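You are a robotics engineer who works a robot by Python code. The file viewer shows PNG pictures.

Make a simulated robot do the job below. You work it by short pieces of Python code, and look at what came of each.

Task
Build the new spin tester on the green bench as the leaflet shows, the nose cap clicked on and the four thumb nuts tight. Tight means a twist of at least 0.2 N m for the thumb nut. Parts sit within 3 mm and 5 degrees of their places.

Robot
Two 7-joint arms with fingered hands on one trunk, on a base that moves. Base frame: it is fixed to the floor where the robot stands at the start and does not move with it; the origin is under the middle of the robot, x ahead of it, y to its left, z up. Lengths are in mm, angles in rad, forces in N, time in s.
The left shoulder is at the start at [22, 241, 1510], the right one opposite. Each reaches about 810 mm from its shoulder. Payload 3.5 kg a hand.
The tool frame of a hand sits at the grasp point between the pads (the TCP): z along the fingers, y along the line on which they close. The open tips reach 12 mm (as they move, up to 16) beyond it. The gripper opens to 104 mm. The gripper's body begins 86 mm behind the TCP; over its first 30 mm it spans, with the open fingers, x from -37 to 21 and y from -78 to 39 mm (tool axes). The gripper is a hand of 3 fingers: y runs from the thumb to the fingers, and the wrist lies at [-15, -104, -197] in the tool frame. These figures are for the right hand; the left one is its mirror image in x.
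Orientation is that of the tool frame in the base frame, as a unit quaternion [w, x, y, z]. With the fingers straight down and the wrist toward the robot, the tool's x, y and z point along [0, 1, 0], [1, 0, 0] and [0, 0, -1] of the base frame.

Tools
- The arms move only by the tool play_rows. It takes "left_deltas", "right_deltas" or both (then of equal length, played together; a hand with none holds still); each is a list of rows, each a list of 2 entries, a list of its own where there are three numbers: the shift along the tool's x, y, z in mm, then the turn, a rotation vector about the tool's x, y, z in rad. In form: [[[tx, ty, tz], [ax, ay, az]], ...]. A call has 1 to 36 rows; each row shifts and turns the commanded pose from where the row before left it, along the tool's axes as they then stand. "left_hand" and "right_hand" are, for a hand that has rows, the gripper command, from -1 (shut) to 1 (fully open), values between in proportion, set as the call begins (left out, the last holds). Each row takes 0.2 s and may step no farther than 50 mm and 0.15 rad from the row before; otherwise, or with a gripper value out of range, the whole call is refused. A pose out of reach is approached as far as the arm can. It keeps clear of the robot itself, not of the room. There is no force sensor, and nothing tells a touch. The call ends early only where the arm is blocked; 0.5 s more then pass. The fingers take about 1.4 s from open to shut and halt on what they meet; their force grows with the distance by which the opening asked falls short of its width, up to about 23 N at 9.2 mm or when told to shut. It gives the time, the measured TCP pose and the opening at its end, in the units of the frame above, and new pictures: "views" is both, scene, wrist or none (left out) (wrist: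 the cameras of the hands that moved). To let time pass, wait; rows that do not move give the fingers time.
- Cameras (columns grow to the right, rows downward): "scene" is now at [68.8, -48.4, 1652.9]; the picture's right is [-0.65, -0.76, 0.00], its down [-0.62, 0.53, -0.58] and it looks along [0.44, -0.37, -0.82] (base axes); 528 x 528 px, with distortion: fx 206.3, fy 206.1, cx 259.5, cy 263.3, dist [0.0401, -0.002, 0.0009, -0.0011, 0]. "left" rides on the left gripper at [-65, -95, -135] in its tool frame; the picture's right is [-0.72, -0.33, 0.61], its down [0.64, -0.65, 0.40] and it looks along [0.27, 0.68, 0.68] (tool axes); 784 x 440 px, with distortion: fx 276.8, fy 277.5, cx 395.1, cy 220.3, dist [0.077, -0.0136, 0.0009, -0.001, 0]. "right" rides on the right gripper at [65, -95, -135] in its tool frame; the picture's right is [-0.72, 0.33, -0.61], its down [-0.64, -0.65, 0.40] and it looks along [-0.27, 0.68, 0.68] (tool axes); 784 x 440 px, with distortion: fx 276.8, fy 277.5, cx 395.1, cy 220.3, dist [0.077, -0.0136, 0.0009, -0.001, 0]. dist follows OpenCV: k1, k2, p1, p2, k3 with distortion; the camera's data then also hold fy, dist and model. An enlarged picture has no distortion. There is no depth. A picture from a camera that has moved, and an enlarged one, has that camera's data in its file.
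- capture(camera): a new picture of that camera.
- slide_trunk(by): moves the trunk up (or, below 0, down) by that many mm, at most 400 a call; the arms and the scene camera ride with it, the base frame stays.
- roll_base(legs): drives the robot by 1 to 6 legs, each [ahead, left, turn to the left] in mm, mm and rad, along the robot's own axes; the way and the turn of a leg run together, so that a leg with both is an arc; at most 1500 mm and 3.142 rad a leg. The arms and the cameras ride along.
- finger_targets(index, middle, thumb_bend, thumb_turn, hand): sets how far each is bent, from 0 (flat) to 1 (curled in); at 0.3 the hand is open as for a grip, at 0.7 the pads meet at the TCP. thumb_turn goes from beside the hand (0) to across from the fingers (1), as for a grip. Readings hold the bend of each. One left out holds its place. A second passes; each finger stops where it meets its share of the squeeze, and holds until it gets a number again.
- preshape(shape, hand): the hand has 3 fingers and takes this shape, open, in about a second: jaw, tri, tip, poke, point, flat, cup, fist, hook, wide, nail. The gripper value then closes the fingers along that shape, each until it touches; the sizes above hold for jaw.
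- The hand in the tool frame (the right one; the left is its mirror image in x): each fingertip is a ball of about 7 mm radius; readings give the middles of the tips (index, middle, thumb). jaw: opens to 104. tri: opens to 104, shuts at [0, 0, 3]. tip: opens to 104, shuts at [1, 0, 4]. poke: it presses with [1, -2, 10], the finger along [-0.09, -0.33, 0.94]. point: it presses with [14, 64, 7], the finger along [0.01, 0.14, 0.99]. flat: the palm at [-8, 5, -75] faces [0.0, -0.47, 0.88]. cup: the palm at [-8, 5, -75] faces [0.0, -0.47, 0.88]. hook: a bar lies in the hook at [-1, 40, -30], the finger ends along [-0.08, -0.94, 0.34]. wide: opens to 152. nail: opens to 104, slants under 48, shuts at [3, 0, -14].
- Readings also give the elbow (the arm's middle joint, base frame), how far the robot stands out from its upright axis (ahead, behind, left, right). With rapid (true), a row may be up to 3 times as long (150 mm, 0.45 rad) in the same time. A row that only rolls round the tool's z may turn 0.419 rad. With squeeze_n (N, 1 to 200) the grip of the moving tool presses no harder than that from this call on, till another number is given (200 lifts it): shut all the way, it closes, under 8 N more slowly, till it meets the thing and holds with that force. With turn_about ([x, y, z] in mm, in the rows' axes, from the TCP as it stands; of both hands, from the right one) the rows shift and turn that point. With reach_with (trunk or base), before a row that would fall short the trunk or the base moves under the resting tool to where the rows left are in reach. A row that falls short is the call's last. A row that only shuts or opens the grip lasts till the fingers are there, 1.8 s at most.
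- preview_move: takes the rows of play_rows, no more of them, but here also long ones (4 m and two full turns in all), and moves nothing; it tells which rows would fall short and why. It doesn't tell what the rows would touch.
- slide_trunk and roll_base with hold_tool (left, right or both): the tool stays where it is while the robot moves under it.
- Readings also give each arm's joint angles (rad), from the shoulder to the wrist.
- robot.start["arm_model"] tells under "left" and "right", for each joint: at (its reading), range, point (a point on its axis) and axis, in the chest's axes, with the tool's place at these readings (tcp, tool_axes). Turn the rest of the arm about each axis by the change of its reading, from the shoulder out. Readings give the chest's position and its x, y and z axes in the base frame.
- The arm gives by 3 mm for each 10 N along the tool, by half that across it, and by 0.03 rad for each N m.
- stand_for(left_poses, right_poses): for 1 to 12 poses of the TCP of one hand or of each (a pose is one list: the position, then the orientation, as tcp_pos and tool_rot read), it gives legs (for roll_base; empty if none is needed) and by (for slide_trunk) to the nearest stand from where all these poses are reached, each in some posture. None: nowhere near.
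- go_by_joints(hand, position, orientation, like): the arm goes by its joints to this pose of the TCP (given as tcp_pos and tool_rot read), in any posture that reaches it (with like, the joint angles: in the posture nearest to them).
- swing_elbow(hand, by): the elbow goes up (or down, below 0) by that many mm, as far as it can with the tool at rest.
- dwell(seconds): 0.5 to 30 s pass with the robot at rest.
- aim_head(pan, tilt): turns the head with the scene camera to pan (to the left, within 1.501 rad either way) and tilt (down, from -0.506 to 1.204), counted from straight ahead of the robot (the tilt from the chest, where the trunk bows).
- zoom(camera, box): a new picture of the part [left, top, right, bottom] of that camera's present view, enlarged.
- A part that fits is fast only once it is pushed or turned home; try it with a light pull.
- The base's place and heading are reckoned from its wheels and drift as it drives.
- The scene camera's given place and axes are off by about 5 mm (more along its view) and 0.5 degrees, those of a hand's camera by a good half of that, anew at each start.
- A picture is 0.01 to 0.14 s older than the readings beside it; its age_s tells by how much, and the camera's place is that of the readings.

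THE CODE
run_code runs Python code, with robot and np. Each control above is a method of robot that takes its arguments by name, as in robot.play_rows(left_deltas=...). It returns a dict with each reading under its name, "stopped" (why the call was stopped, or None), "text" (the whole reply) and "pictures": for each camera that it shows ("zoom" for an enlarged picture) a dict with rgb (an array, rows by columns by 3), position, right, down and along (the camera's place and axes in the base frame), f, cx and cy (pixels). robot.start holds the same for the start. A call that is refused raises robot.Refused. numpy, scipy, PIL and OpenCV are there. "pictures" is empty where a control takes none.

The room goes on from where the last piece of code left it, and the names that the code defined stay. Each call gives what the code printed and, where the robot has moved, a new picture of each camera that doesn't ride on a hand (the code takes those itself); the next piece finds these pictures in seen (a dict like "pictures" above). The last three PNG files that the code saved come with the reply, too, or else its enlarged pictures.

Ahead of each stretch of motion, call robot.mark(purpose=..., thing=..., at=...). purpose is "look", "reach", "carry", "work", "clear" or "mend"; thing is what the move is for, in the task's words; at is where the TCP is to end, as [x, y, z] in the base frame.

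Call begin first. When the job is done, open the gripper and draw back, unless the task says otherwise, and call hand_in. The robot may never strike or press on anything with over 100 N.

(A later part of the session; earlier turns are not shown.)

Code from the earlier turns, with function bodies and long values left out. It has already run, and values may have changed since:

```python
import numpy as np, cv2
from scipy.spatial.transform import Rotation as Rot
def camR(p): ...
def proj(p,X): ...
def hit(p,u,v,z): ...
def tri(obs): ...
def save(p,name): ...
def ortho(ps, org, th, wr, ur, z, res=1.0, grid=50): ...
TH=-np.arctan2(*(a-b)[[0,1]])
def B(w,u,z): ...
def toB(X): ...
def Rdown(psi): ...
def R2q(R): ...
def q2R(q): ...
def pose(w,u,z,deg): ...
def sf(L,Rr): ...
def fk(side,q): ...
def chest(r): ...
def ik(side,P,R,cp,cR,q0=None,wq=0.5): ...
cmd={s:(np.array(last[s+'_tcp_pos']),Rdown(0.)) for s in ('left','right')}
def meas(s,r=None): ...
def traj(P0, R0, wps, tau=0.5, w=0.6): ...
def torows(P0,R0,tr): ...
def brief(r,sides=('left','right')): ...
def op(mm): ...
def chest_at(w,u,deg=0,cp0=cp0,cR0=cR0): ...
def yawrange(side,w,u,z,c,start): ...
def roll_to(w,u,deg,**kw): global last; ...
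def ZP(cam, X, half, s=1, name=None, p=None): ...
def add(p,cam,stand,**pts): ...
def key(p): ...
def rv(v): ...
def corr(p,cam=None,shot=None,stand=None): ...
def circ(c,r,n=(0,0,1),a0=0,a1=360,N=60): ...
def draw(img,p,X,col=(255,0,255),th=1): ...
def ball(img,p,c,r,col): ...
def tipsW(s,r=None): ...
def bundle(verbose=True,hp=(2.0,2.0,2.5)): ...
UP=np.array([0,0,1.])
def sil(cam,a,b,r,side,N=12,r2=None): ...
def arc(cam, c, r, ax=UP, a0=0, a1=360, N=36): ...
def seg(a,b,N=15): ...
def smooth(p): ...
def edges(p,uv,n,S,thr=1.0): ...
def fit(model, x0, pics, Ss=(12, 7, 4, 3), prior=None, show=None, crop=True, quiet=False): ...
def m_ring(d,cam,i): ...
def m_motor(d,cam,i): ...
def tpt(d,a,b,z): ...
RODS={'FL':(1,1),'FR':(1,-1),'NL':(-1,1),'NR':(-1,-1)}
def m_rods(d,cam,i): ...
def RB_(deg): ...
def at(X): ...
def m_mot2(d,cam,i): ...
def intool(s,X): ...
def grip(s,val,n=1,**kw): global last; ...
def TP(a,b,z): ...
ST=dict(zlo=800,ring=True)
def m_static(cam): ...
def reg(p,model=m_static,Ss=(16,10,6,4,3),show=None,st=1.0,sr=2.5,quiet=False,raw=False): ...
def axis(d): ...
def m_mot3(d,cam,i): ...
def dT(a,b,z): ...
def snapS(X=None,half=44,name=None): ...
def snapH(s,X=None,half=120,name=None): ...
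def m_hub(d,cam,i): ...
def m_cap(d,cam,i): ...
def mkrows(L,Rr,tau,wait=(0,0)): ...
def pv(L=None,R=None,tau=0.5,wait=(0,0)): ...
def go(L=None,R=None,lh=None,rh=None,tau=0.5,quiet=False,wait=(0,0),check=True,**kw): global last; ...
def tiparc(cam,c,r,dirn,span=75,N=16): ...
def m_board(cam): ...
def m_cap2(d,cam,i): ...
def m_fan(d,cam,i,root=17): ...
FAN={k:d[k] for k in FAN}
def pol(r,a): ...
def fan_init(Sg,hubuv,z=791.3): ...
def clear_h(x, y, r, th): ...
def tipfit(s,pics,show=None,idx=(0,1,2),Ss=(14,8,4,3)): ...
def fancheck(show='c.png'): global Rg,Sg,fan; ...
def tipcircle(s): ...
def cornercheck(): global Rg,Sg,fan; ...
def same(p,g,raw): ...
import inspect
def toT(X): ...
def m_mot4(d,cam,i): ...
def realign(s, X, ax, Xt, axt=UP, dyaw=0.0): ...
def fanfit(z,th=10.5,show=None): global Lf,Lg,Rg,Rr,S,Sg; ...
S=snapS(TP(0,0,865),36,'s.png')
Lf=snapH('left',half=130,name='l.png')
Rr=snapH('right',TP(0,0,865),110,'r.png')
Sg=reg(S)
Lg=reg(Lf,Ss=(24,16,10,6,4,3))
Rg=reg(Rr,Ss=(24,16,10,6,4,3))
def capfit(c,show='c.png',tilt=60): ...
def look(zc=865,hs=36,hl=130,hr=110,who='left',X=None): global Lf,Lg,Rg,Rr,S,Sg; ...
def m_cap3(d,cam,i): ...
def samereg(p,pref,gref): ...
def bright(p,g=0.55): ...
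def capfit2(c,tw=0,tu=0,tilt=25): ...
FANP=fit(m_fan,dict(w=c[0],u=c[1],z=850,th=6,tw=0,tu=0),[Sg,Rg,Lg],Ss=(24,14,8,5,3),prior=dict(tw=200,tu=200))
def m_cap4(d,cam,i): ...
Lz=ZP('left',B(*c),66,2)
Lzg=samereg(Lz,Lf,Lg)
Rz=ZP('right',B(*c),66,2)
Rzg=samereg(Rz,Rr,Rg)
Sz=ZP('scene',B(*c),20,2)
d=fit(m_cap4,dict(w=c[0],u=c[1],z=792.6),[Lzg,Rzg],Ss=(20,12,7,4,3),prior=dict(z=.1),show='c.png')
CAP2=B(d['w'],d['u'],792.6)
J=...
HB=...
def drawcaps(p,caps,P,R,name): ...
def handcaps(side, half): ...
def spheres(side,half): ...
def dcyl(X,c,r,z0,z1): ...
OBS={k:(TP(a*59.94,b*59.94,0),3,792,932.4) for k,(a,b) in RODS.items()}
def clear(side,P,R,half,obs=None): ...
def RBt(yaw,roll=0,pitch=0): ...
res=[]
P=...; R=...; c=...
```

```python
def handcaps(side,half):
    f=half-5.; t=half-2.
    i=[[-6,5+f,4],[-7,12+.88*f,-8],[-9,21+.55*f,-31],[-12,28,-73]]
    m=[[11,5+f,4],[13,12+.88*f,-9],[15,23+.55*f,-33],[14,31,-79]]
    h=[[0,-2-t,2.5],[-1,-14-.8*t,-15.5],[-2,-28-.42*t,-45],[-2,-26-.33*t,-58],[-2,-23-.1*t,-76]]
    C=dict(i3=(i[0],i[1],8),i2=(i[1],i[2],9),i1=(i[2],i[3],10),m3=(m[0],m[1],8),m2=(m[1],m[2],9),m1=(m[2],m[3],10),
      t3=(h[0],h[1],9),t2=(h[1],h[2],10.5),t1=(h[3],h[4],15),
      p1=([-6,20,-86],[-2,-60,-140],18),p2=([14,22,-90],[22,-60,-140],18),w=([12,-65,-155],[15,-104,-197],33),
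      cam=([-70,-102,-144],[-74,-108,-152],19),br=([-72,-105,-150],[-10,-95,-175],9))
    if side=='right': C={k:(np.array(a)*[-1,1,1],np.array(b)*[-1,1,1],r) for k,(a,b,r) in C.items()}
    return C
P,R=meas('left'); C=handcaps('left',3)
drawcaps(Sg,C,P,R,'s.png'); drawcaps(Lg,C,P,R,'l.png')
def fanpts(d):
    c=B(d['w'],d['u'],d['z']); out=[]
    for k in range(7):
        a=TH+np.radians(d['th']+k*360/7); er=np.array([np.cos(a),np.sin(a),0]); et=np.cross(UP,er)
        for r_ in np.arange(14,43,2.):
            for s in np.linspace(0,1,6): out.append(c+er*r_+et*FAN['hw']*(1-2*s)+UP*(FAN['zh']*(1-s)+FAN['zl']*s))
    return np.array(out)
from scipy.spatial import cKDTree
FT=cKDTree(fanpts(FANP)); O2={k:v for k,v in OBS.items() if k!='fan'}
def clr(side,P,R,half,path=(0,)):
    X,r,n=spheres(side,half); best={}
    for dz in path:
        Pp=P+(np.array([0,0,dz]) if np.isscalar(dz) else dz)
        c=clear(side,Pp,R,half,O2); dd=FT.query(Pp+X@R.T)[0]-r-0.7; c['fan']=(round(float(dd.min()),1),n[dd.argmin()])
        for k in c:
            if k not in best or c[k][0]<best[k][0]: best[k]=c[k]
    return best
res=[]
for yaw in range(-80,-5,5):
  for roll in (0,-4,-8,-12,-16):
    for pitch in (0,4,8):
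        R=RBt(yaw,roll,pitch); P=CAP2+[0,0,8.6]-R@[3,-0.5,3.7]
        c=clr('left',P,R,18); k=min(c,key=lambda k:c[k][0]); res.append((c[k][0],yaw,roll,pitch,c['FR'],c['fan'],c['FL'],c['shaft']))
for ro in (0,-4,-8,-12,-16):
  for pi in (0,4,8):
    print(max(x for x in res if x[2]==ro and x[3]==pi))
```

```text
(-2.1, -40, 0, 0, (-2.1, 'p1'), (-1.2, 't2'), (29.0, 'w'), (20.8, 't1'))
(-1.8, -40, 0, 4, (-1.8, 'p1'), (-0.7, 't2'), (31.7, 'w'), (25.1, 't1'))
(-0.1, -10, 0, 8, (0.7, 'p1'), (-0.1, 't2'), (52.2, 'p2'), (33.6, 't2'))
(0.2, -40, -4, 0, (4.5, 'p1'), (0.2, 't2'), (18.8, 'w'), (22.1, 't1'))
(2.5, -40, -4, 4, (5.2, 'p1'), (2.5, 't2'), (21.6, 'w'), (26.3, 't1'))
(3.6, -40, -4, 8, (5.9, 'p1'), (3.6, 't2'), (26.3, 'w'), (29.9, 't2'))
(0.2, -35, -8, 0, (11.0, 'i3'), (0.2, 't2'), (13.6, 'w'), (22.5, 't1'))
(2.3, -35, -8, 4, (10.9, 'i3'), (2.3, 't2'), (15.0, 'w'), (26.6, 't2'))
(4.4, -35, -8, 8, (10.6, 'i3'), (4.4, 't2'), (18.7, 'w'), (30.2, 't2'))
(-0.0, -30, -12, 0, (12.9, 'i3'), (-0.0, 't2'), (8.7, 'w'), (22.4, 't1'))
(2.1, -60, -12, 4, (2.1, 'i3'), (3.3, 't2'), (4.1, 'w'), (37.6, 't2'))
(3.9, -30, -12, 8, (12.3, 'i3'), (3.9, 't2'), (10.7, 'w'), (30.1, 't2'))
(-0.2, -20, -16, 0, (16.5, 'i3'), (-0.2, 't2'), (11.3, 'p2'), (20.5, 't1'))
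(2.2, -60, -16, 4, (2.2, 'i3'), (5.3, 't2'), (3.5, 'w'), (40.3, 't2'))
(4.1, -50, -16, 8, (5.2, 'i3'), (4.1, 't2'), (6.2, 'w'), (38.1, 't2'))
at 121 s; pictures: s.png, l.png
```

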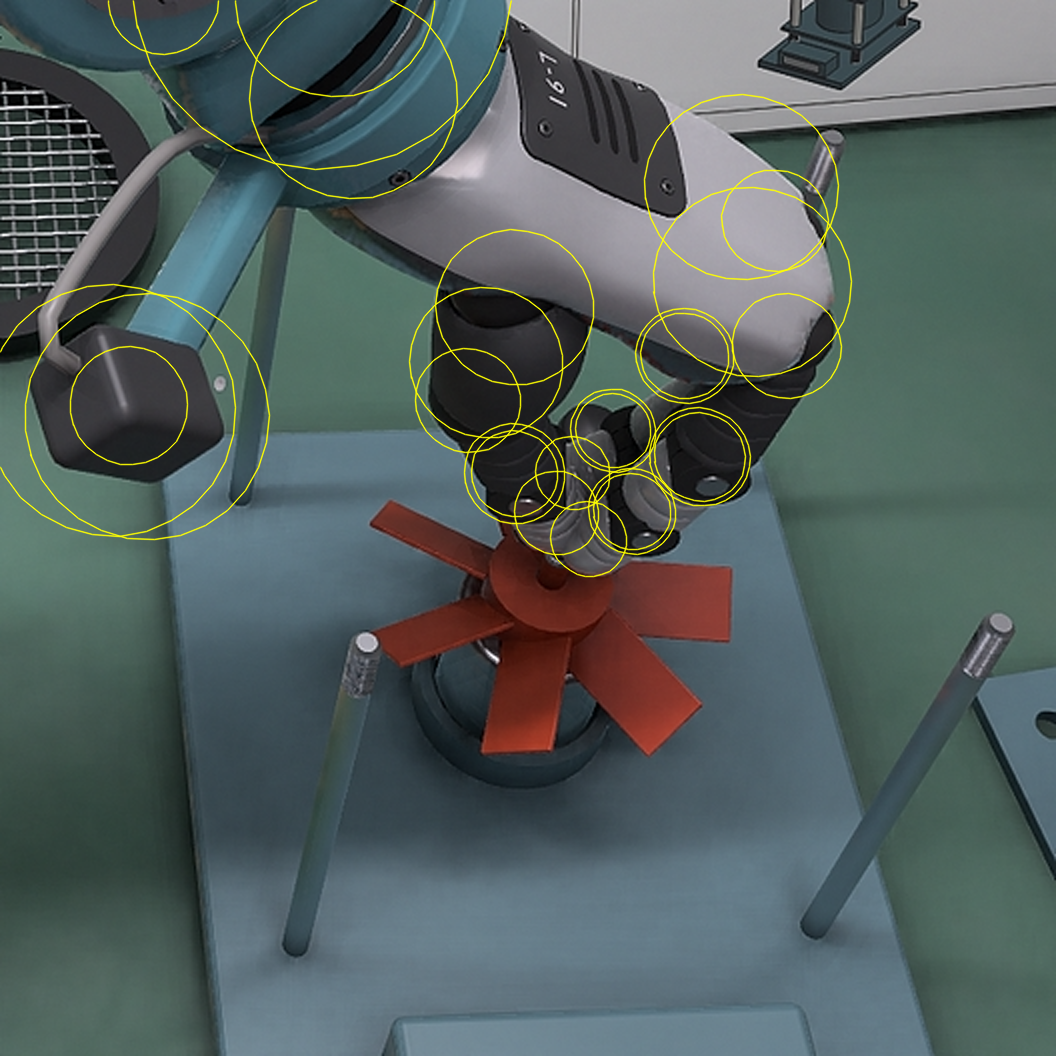

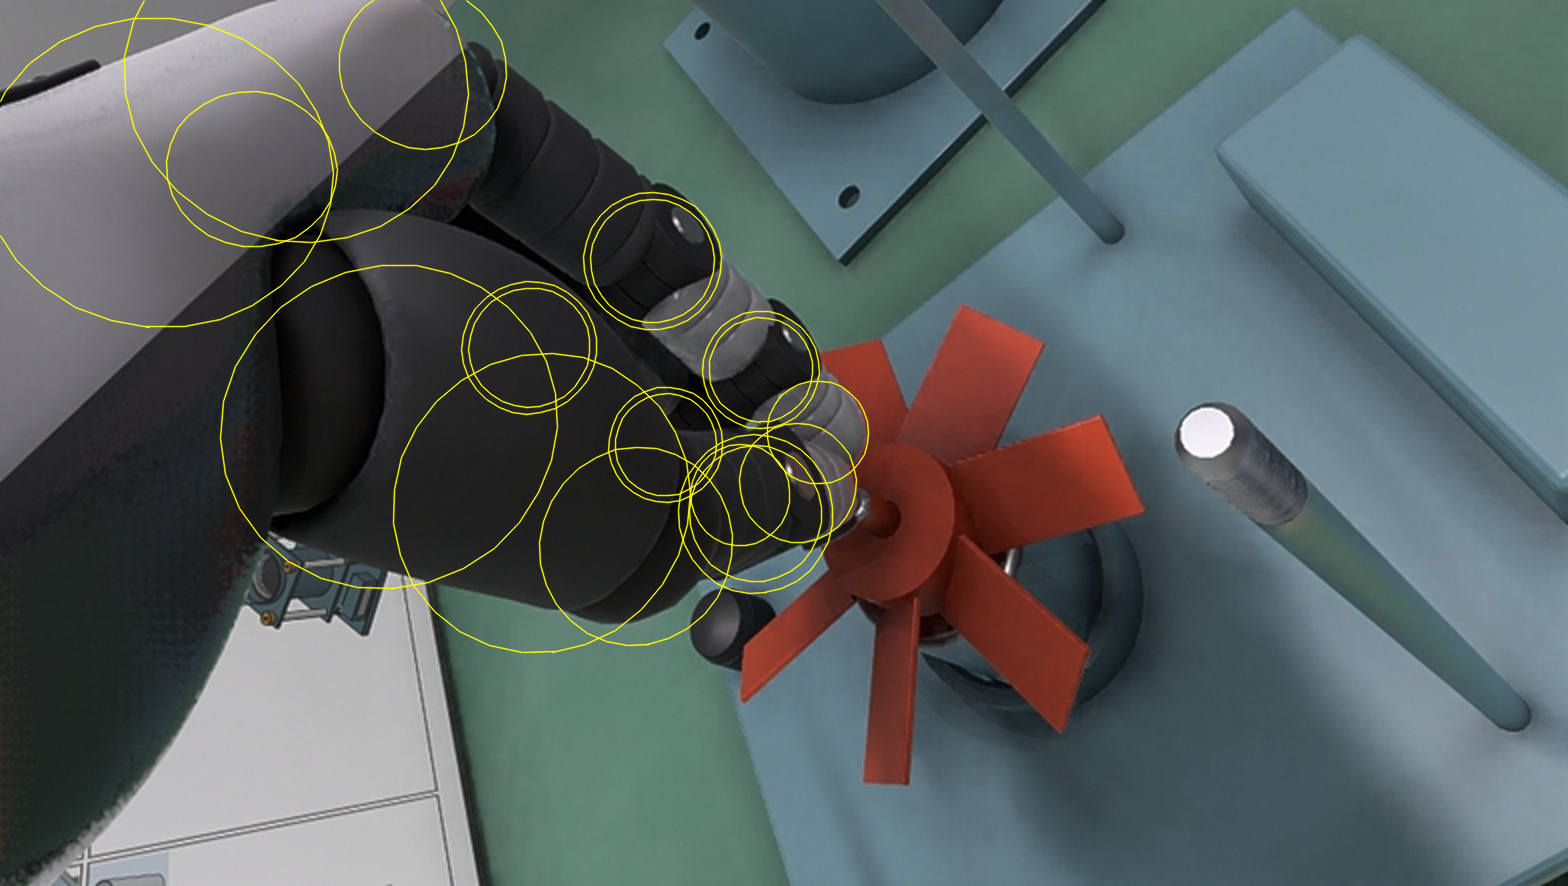

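```python
def pathclr(side,wps,half,tau=0.5,f=None):
    tr=traj(*cmd[side],wps,tau); best={}; prev=cmd[side]
    for i,(P,R) in enumerate(tr):
        for s_ in (0.5,1):
            Pm=prev[0]*(1-s_)+P*s_; Rm=R if s_==1 else prev[1]@rv(0.5*Rot.from_matrix(prev[1].T@R).as_rotvec())
            c=(f or clr)(side,Pm,Rm,half)
            for k in c:
                if k not in best or c[k][0]<best[k][0]: best[k]=c[k]+(i,)
        prev=(P,R)
    print(len(tr),best)
Rg_=RBt(-39,-5,3); Pg=CAP2+[0,0,8.8]-Rg_@[2.8,-0.8,3.7]
yv=Rg_@[0,1,0]; yv[2]=0
Pc=cmd['left'][0]
Lw=[(Pc+[0,0,8],None,40),(TP(50,-12,893),RBt(-50,-5,3),90),(Pg+yv*8+[0,0,62],Rg_,80),(Pg+yv*5+[0,0,22],Rg_,60)]
pathclr('left',Lw,18); print(clr('left',Pg,Rg_,18,path=(0,yv*1.2+[0,0,5],yv*2.5+[0,0,11]))); pv(Lw)
```

```text
16 {'FL': (33.0, 'p2', 15), 'FR': (6.1, 'i1', 8), 'NL': (44.4, 't1', 0), 'NR': (42.8, 'cam', 15), 'mot': (22.9, 't3', 0), 'shaft': (11.7, 'm3', 0), 'fan': (5.6, 't2', 15)}
{'FL': (19.0, 'w'), 'FR': (7.1, 'p1'), 'NL': (66.7, 'w'), 'NR': (27.5, 'cam'), 'mot': (16.1, 't2'), 'shaft': (25.8, 't1'), 'fan': (1.9, 't2')}
16 rows: ['every row is in reach']
at 121 s; pictures: scene
```

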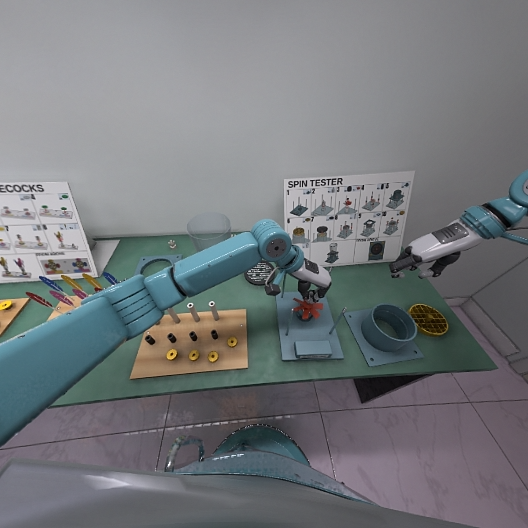

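```python
robot.mark(purpose='mend',thing='nose cap',at=at(Pg))
r=go(Lw,None,lh=op(21),tau=0.5)
print(r['left_fingertips'])
ST['more']=[lambda cam: m_fan(FANP,cam,0)]
look(hs=44,hl=130,hr=150)
save(S,'s.png'); save(Lf,'l.png'); save(Rr,'r.png')
```

```text
16 rows: ['every row is in reach']
left P [ 537.3 -730.4  826. ] B [ 61.5 -24.2 826. ] err [ 0.5  0.2 -1.3] rot mrad [ 0.6 -9.  -5.4] w 19.8 q [1.14, -0.07, -1.36, 1.06, 0.66, -0.98, 0.72]
t 125.1 stopped None [] chest [148.4, -406.5, 1212.4]
[[-6.0, 17.3, 4.0], [10.8, 17.7, 4.3], [0.1, -19.5, 3.1]]
at 125 s; pictures: scene, s.png, l.png, r.png
```

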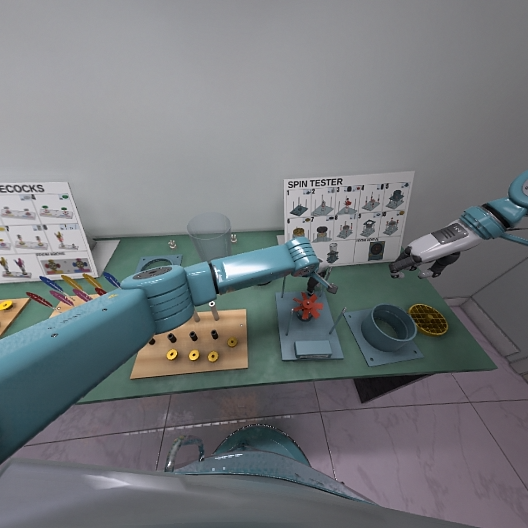

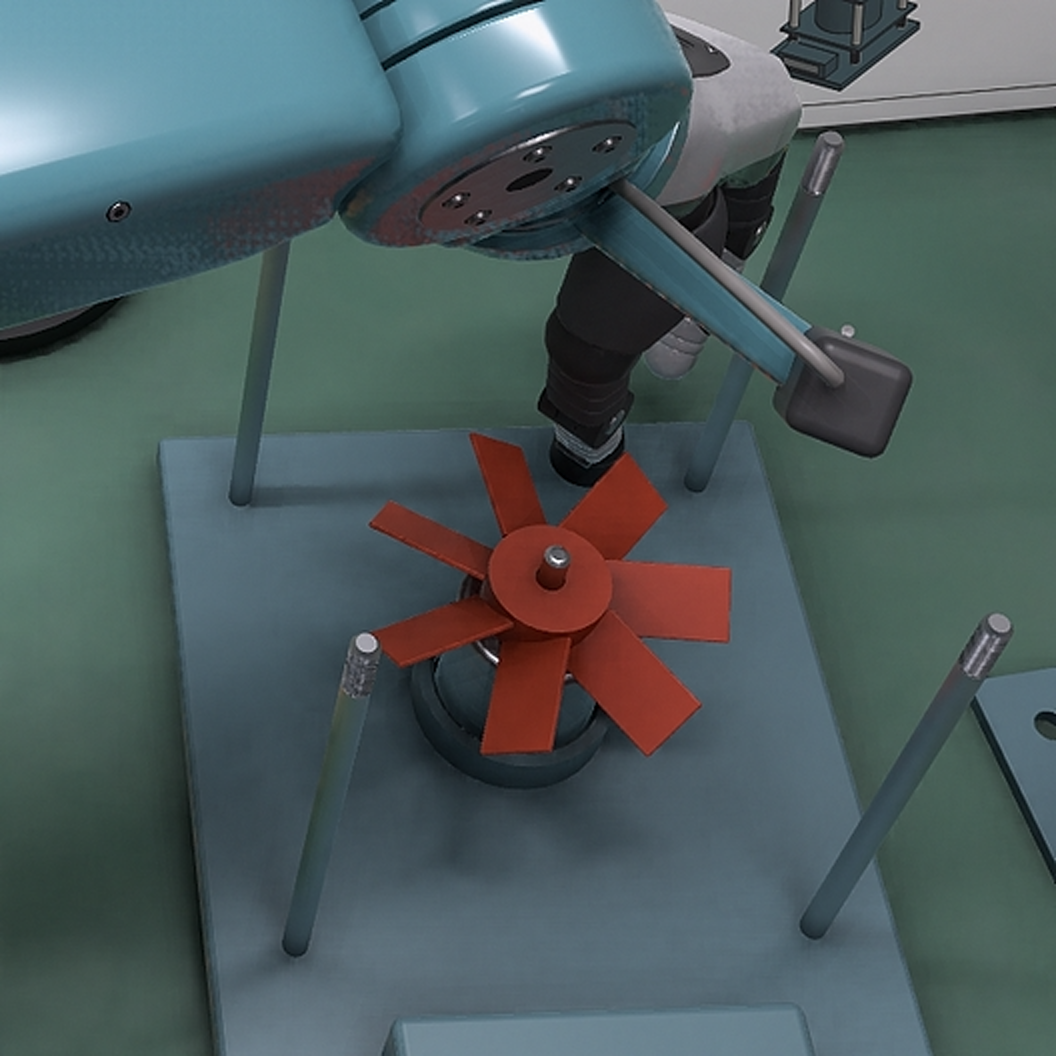

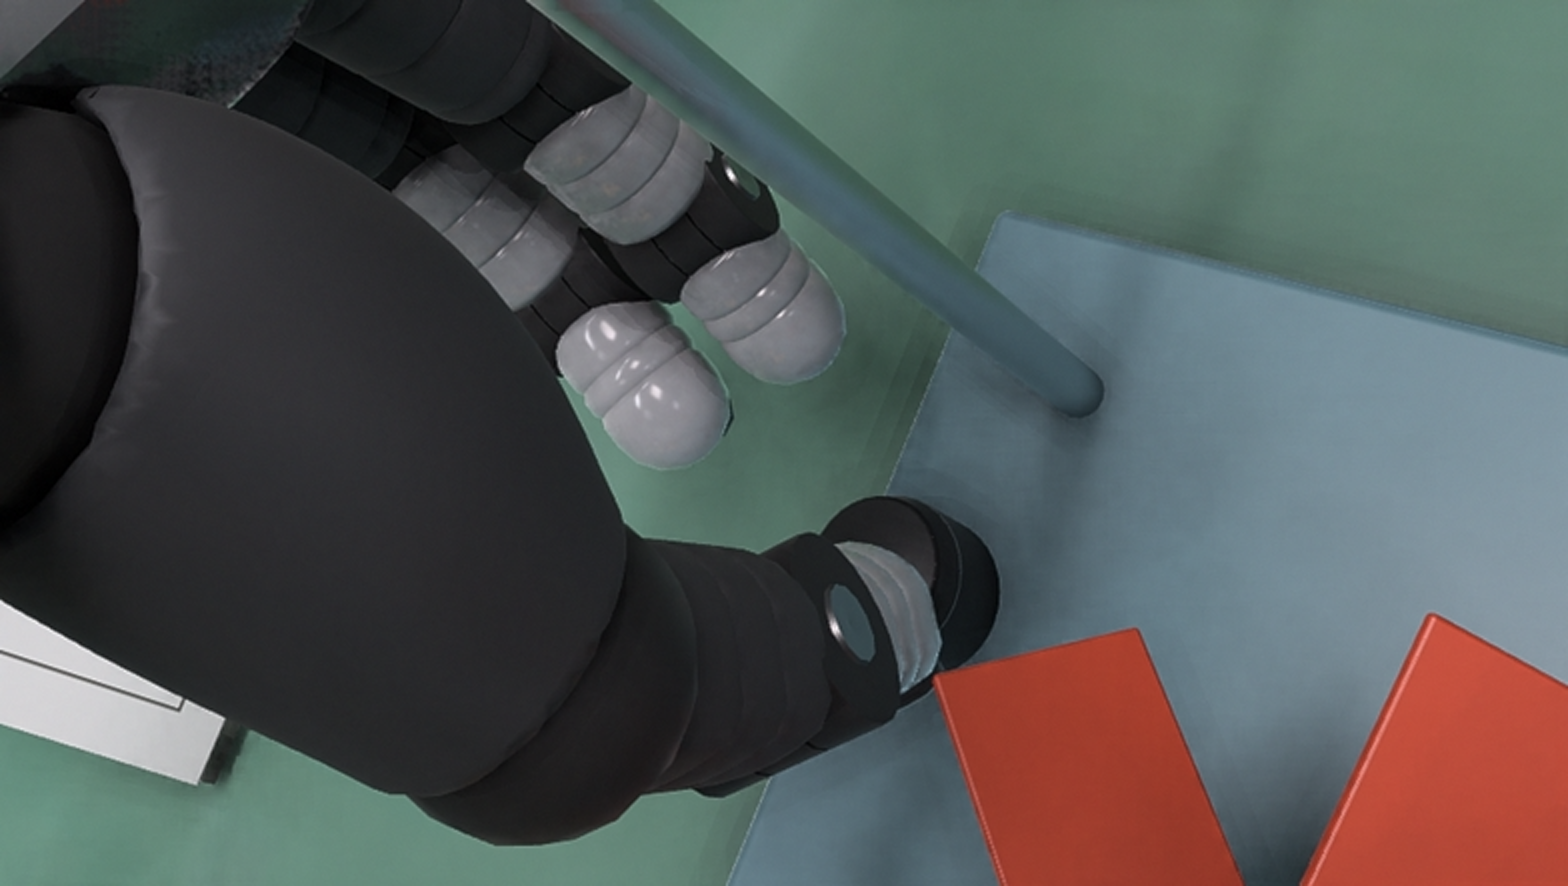

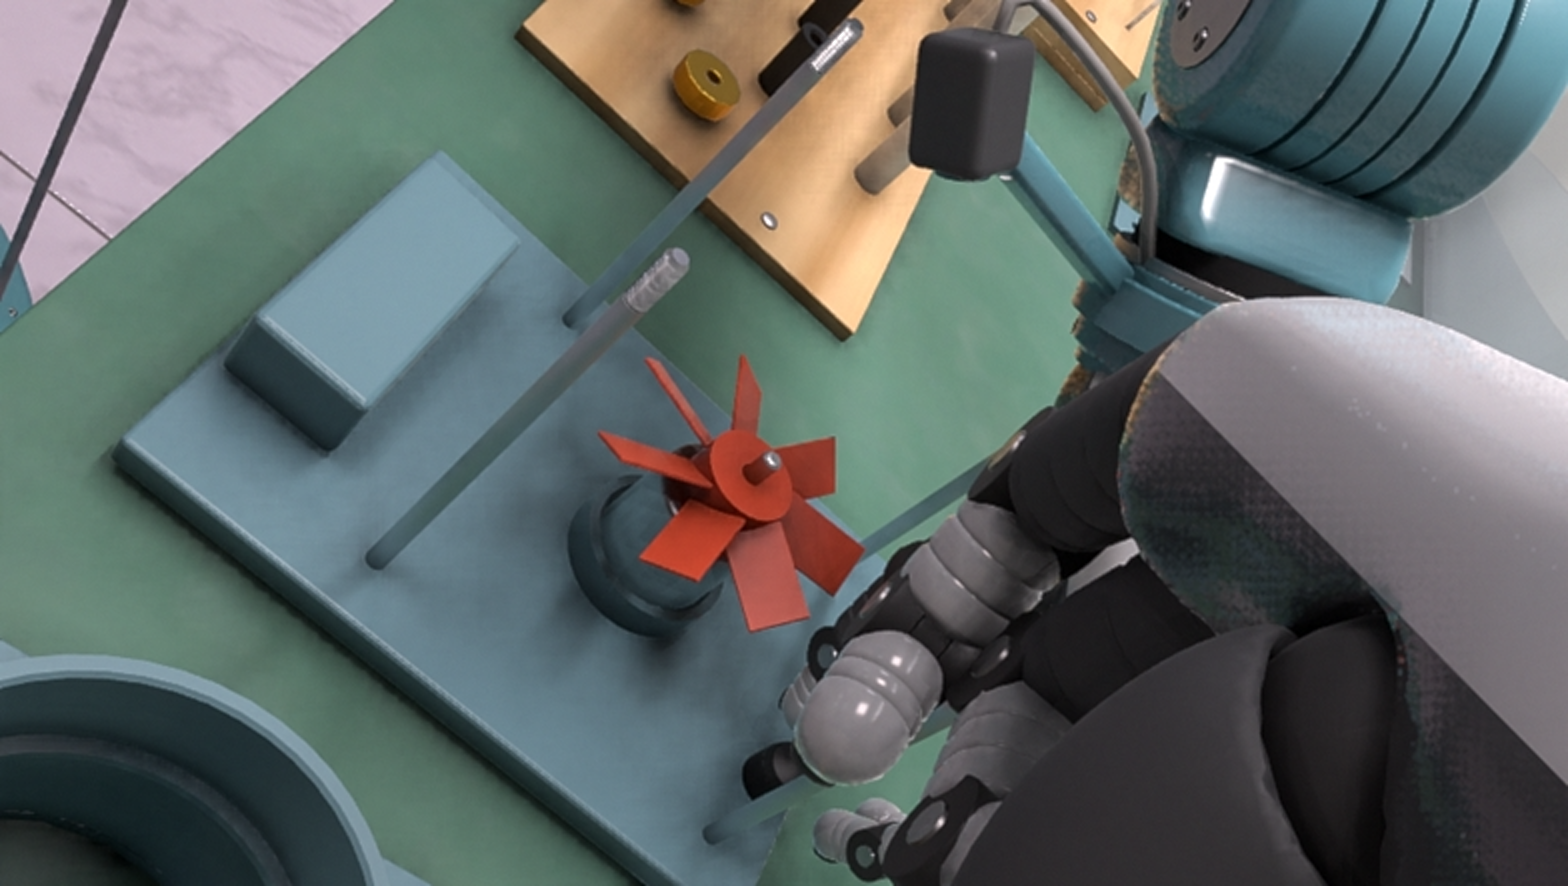

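```python
def truepose(s,p,g):
    q=corr(p); Rr_=camR(g).T@camR(q); P,R=meas(s,p.get('read')); return g['position']+Rr_@(P-q['position']),Rr_@R
Pt,Rt=truepose('left',Lf,Lg); print('true-meas',Pt-meas('left')[0],'true-cmd',Pt-cmd['left'][0])
e=np.clip((Pt-cmd['left'][0]+meas('left')[0]-cmd['left'][0])/2,-1.5,1.5); print(e)
Pg2=Pg-e
r=go([(Pg2+yv*1.5+[0,0,12],Rg_,30),(Pg2,Rg_,20)],None,tau=0.3)
look(hs=44,hl=130,hr=150)
Pt,Rt=truepose('left',Lf,Lg); print('cap in tool',Rt.T@(CAP2+[0,0,8.8]-Pt))
save(S,'s.png'); save(Lf,'l.png')
```

```text
true-meas [-0.8 -0.   0.2] true-cmd [-0.3  0.2 -1.1]
[ 0.1  0.2 -1.2]
7 rows: ['every row is in reach']
left P [ 533.4 -728.   806.9] B [ 57.1 -23.  806.9] err [-0.5 -1.4  0.4] rot mrad [-1.9 -7.7 -5.3] w 19.8 q [1.18, -0.06, -1.51, 1.04, 0.72, -0.89, 0.8]
t 126.7 stopped None [] chest [148.6, -406.4, 1211.8]
cap in tool [ 3.6 -1.6  5. ]
at 127 s; pictures: scene, s.png, l.png
```

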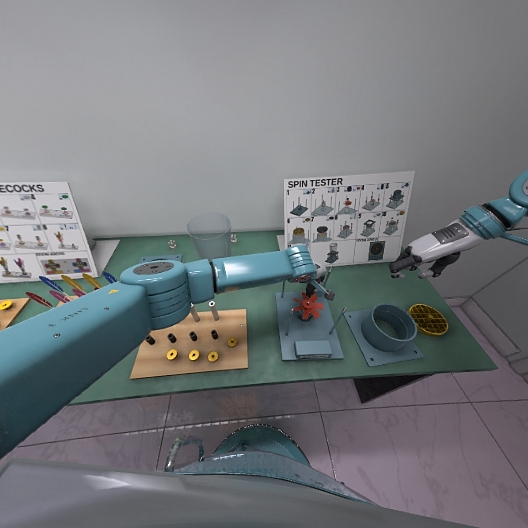

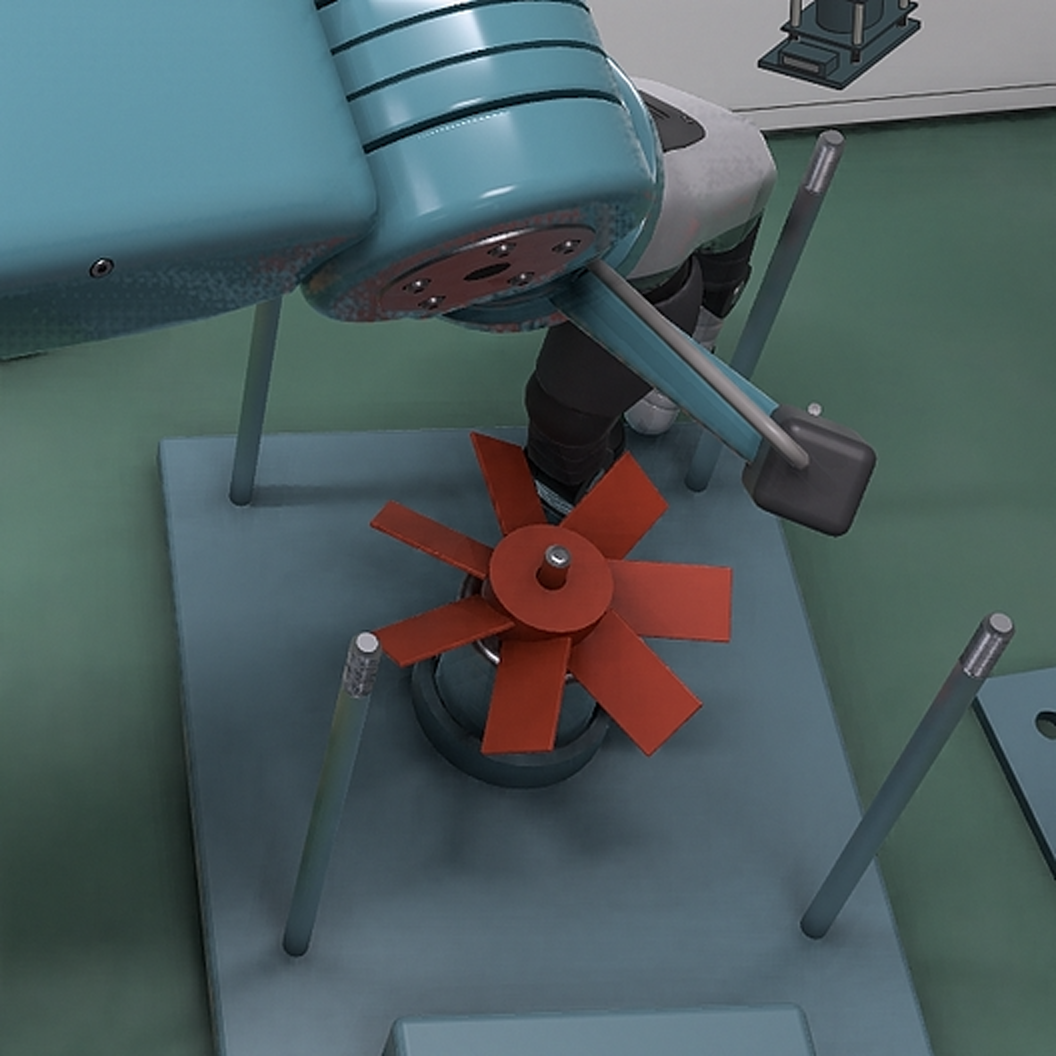

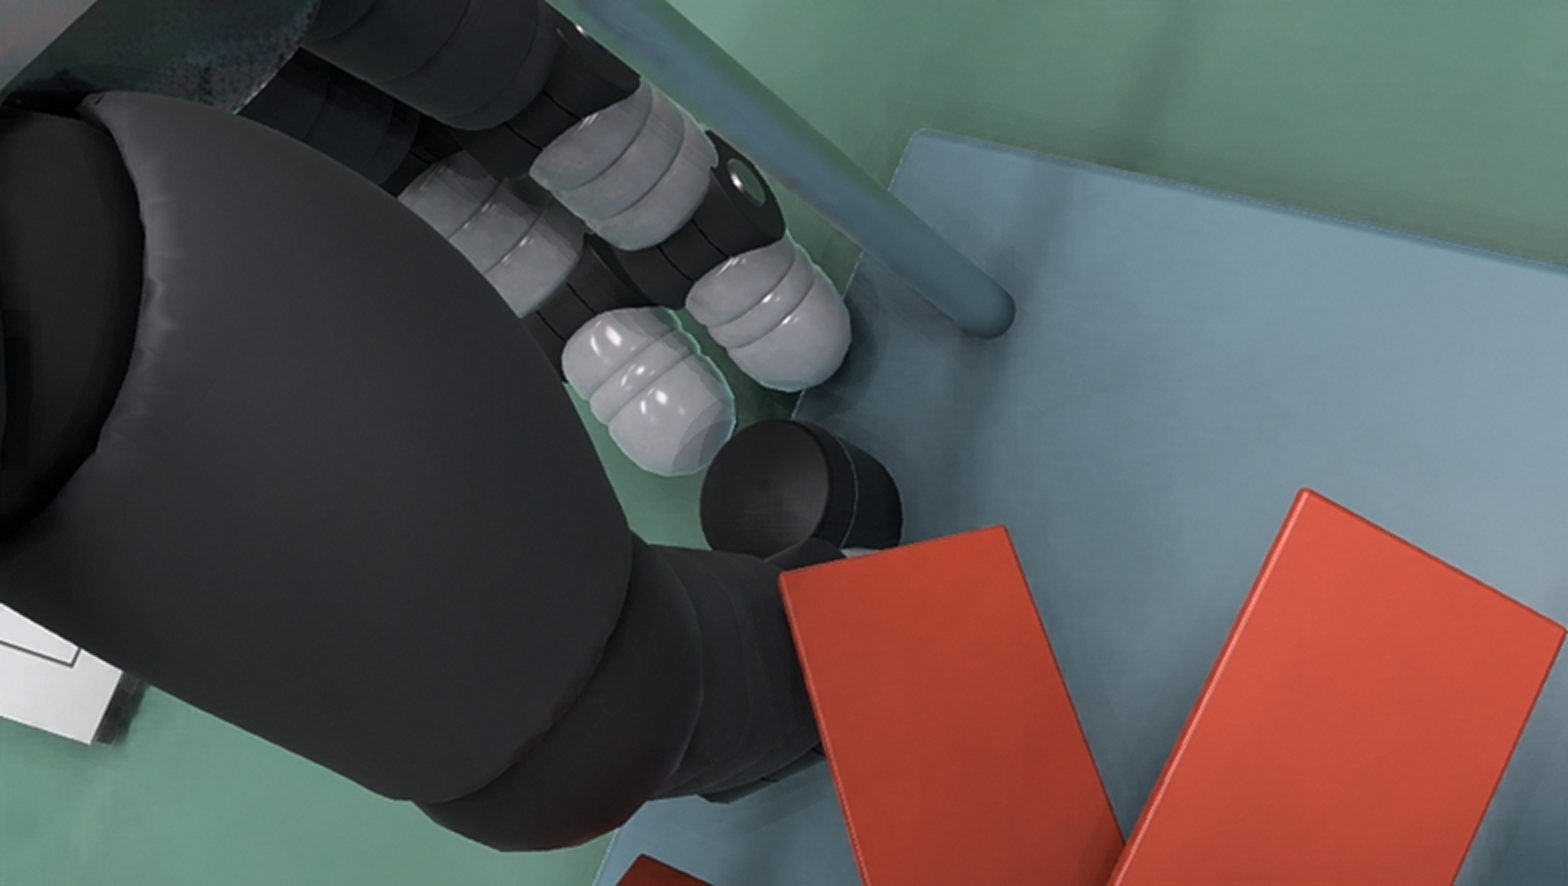

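```python
Pc=cmd['left'][0]
r=go([(Pc+[0,0,-1.7],None,10)],None,tau=0.2,lh=-1,squeeze_n=7)
r=grip('left',-1,4)
Pc=cmd['left'][0]
r=go([(Pc+yv*3+[0,0,14],None,30)],None,tau=0.3)
print(r['left_fingertips'])
look(hs=44,hl=130,hr=150); save(Lf,'l.png'); save(Rr,'r.png')
```

```text
2 rows: ['every row is in reach']
left P [ 533.3 -728.1  806.4] B [ 57.  -23.1 806.4] err [-0.6 -1.5  1.6] rot mrad [-3.9 -8.4 -7.7] w 9.9 q [1.18, -0.06, -1.51, 1.05, 0.72, -0.89, 0.8]
t 127.8 stopped None [] chest [148.4, -406.5, 1211.8]
left width 10.1 tips [[-6.4, 9.8, 3.9], [11.4, 12.9, 3.3], [-1.0, -13.3, 3.2]] bend [0.68, 0.66, 0.66, 1.0] t 128.7 None
4 rows: ['every row is in reach']
left P [ 534.4 -729.1  818.7] B [ 58.3 -23.8 818.7] err [-1.2 -0.  -0.1] rot mrad [ 0.1 -7.1 -3.5] w 10.2 q [1.2, -0.06, -1.49, 1.06, 0.74, -0.92, 0.8]
t 129.8 stopped None [] chest [148.6, -406.5, 1211.8]
[[-6.3, 9.9, 3.9], [11.4, 13.0, 3.8], [-1.0, -13.3, 3.2]]
at 130 s; pictures: scene, l.png, r.png
```

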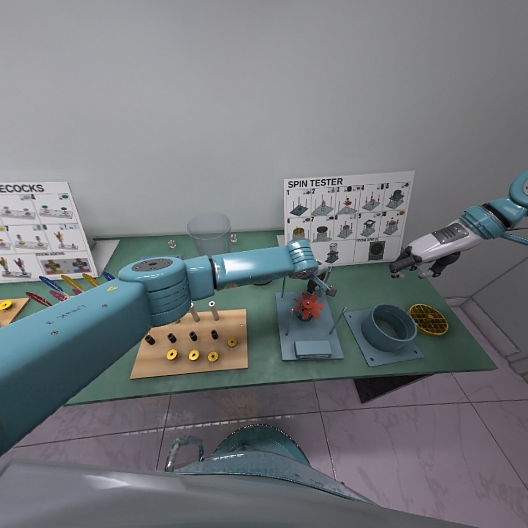

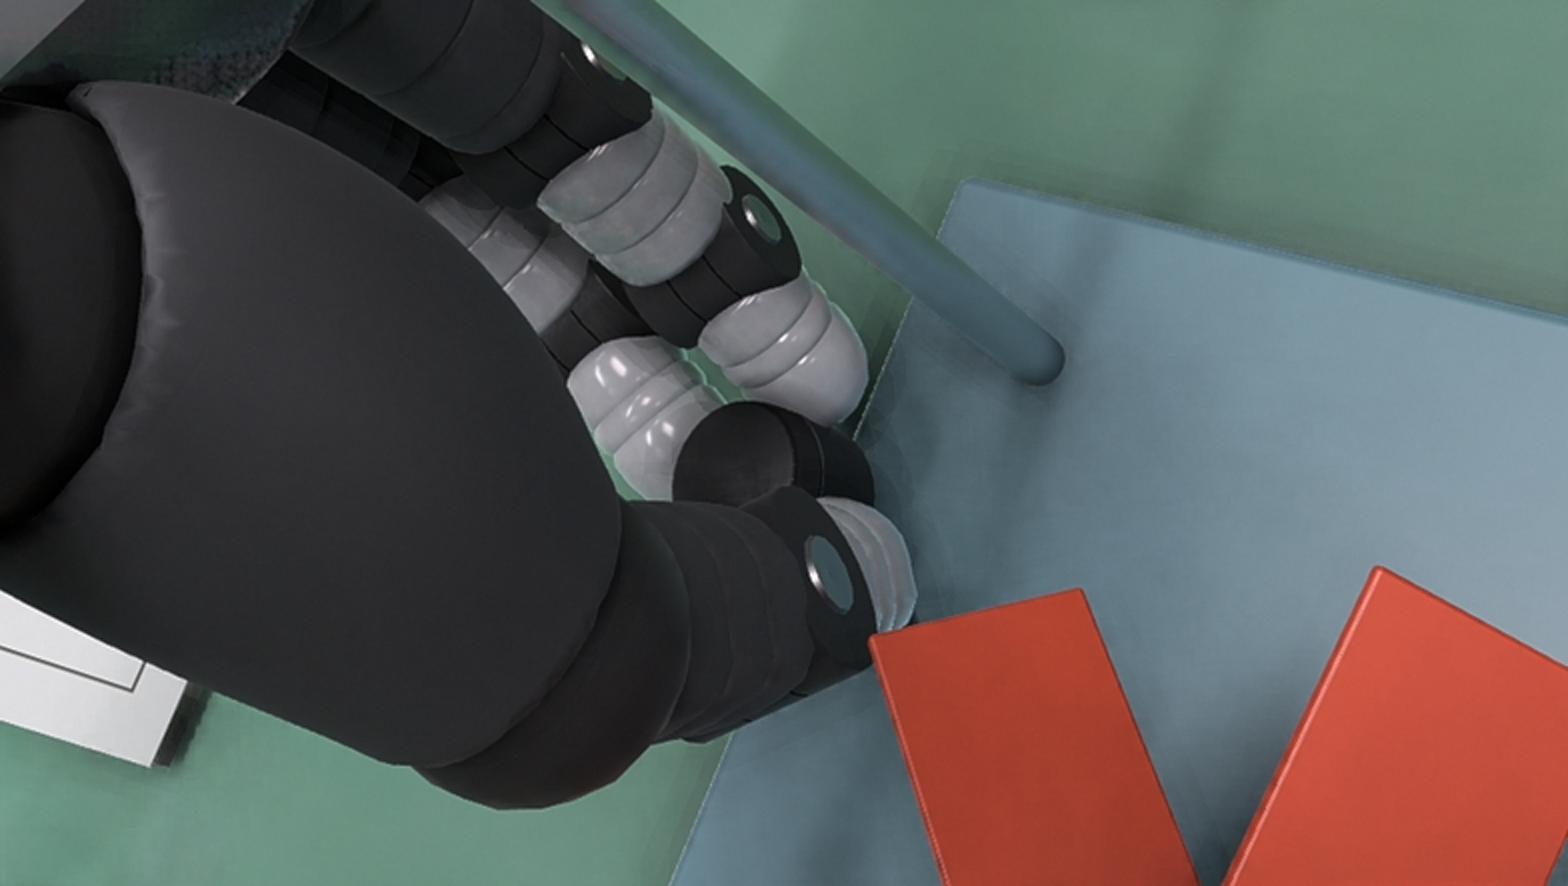

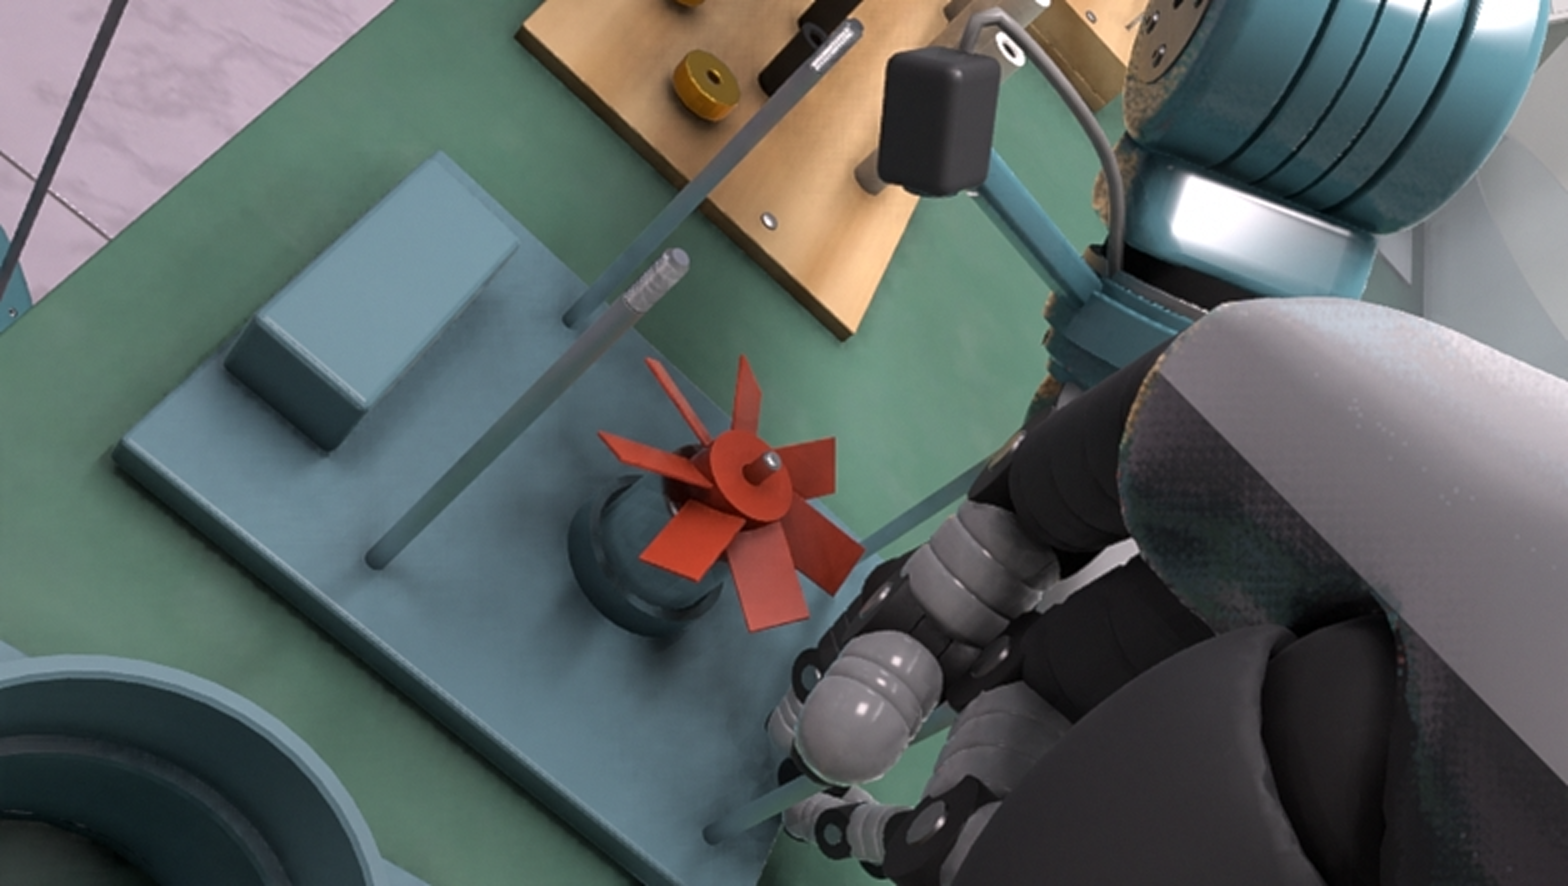

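```python
Rl=RBt(-92,-5,3); CAPT=np.array([4.3,0,3.7])+Rl.T@[0,0,-8.8]
Pcap=TP(-0.1,0.0,858+5)-Rl@CAPT
Pc=cmd['left'][0]
Lw=[(Pg+yv*8+[0,0,62],Rg_,70),(TP(50,-12,893),RBt(-50,-5,3),80),(np.r_[Pcap[:2],893],Rl,90),(Pcap,Rl,35)]
pathclr('left',Lw,12)
robot.mark(purpose='carry',thing='nose cap',at=at(Pcap))
r=go(Lw,None,tau=0.5)
look(); d,X=capfit2(toB(TP(0,0,863)),tilt=60)
```

```text
18 {'FL': (28.1, 'p2', 0), 'FR': (6.7, 'i1', 7), 'NL': (50.0, 't1', 17), 'NR': (37.2, 'cam', 0), 'mot': (12.3, 'm3', 17), 'shaft': (-0.2, 'm3', 17), 'fan': (6.1, 't2', 0)}
18 rows: ['every row is in reach']
left P [ 475.4 -670.6  874.2] B [-14.6  16.  874.2] err [-1.2  0.2 -1.7] rot mrad [ -2.3  -3.2 -10.2] w 8.9 q [1.28, 0.13, -1.42, 1.33, 1.41, -1.01, -0.32]
t 133.7 stopped None [] chest [148.6, -406.6, 1211.6]
{'w': (-9.47, 0.06), 'u': (15.58, 0.1), 'z': (860.04, 0.15), 'r2': (7.87, 0.02), 'h': (13.61, 0.09), 'h1': (10.09, 0.1), 'tw': (64.79, 4.96), 'tu': (6.39, 6.12)} inl 89 / 130
cap bottom T [ -0.1  -0.6 860. ] intool [ 6.3  0.8 13.6]
at 134 s; pictures: scene, c.png
```

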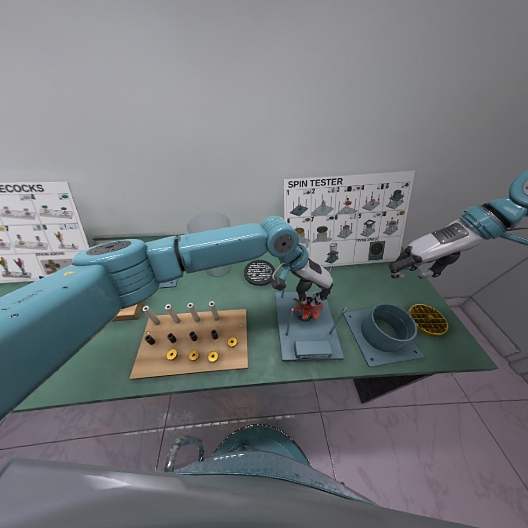

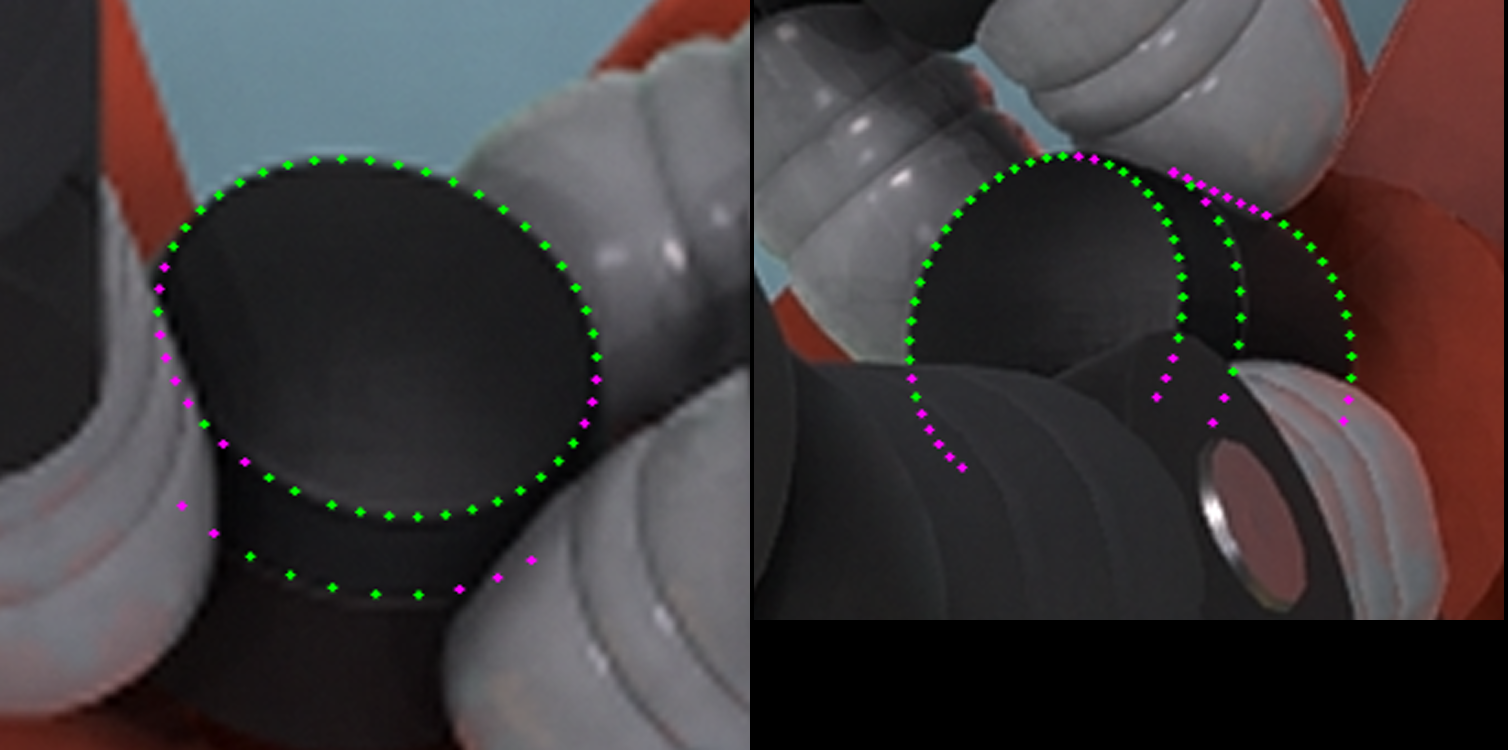

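```python
ax=axis(dict(tw=55,tu=5))
Pn,Rn=realign('left',X,ax,TP(-0.1,0.0,859.2))
r=go([(Pn,Rn,8,0.15)],None,tau=0.3)
look(); d,X=capfit2(toB(TP(0,0,859.2)),tilt=60)
```

```text
4 rows: ['every row is in reach']
left P [ 476.4 -670.2  874.3] B [-13.8  16.6 874.3] err [ 0.5 -0.2 -0.5] rot mrad [ 0.2 -0.5 -9.6] w 8.9 q [1.3, 0.14, -1.47, 1.38, 1.35, -0.97, -0.26]
t 134.7 stopped None [] chest [148.7, -406.4, 1211.5]
{'w': (-9.94, 0.06), 'u': (16.11, 0.1), 'z': (859.74, 0.16), 'r2': (7.84, 0.02), 'h': (13.56, 0.09), 'h1': (10.1, 0.1), 'tw': (12.68, 4.93), 'tu': (-1.82, 6.24)} inl 91 / 130
cap bottom T [ -0.6  -0.1 859.7] intool [ 4.3  1.2 14.4]
at 135 s; pictures: scene, c.png
```

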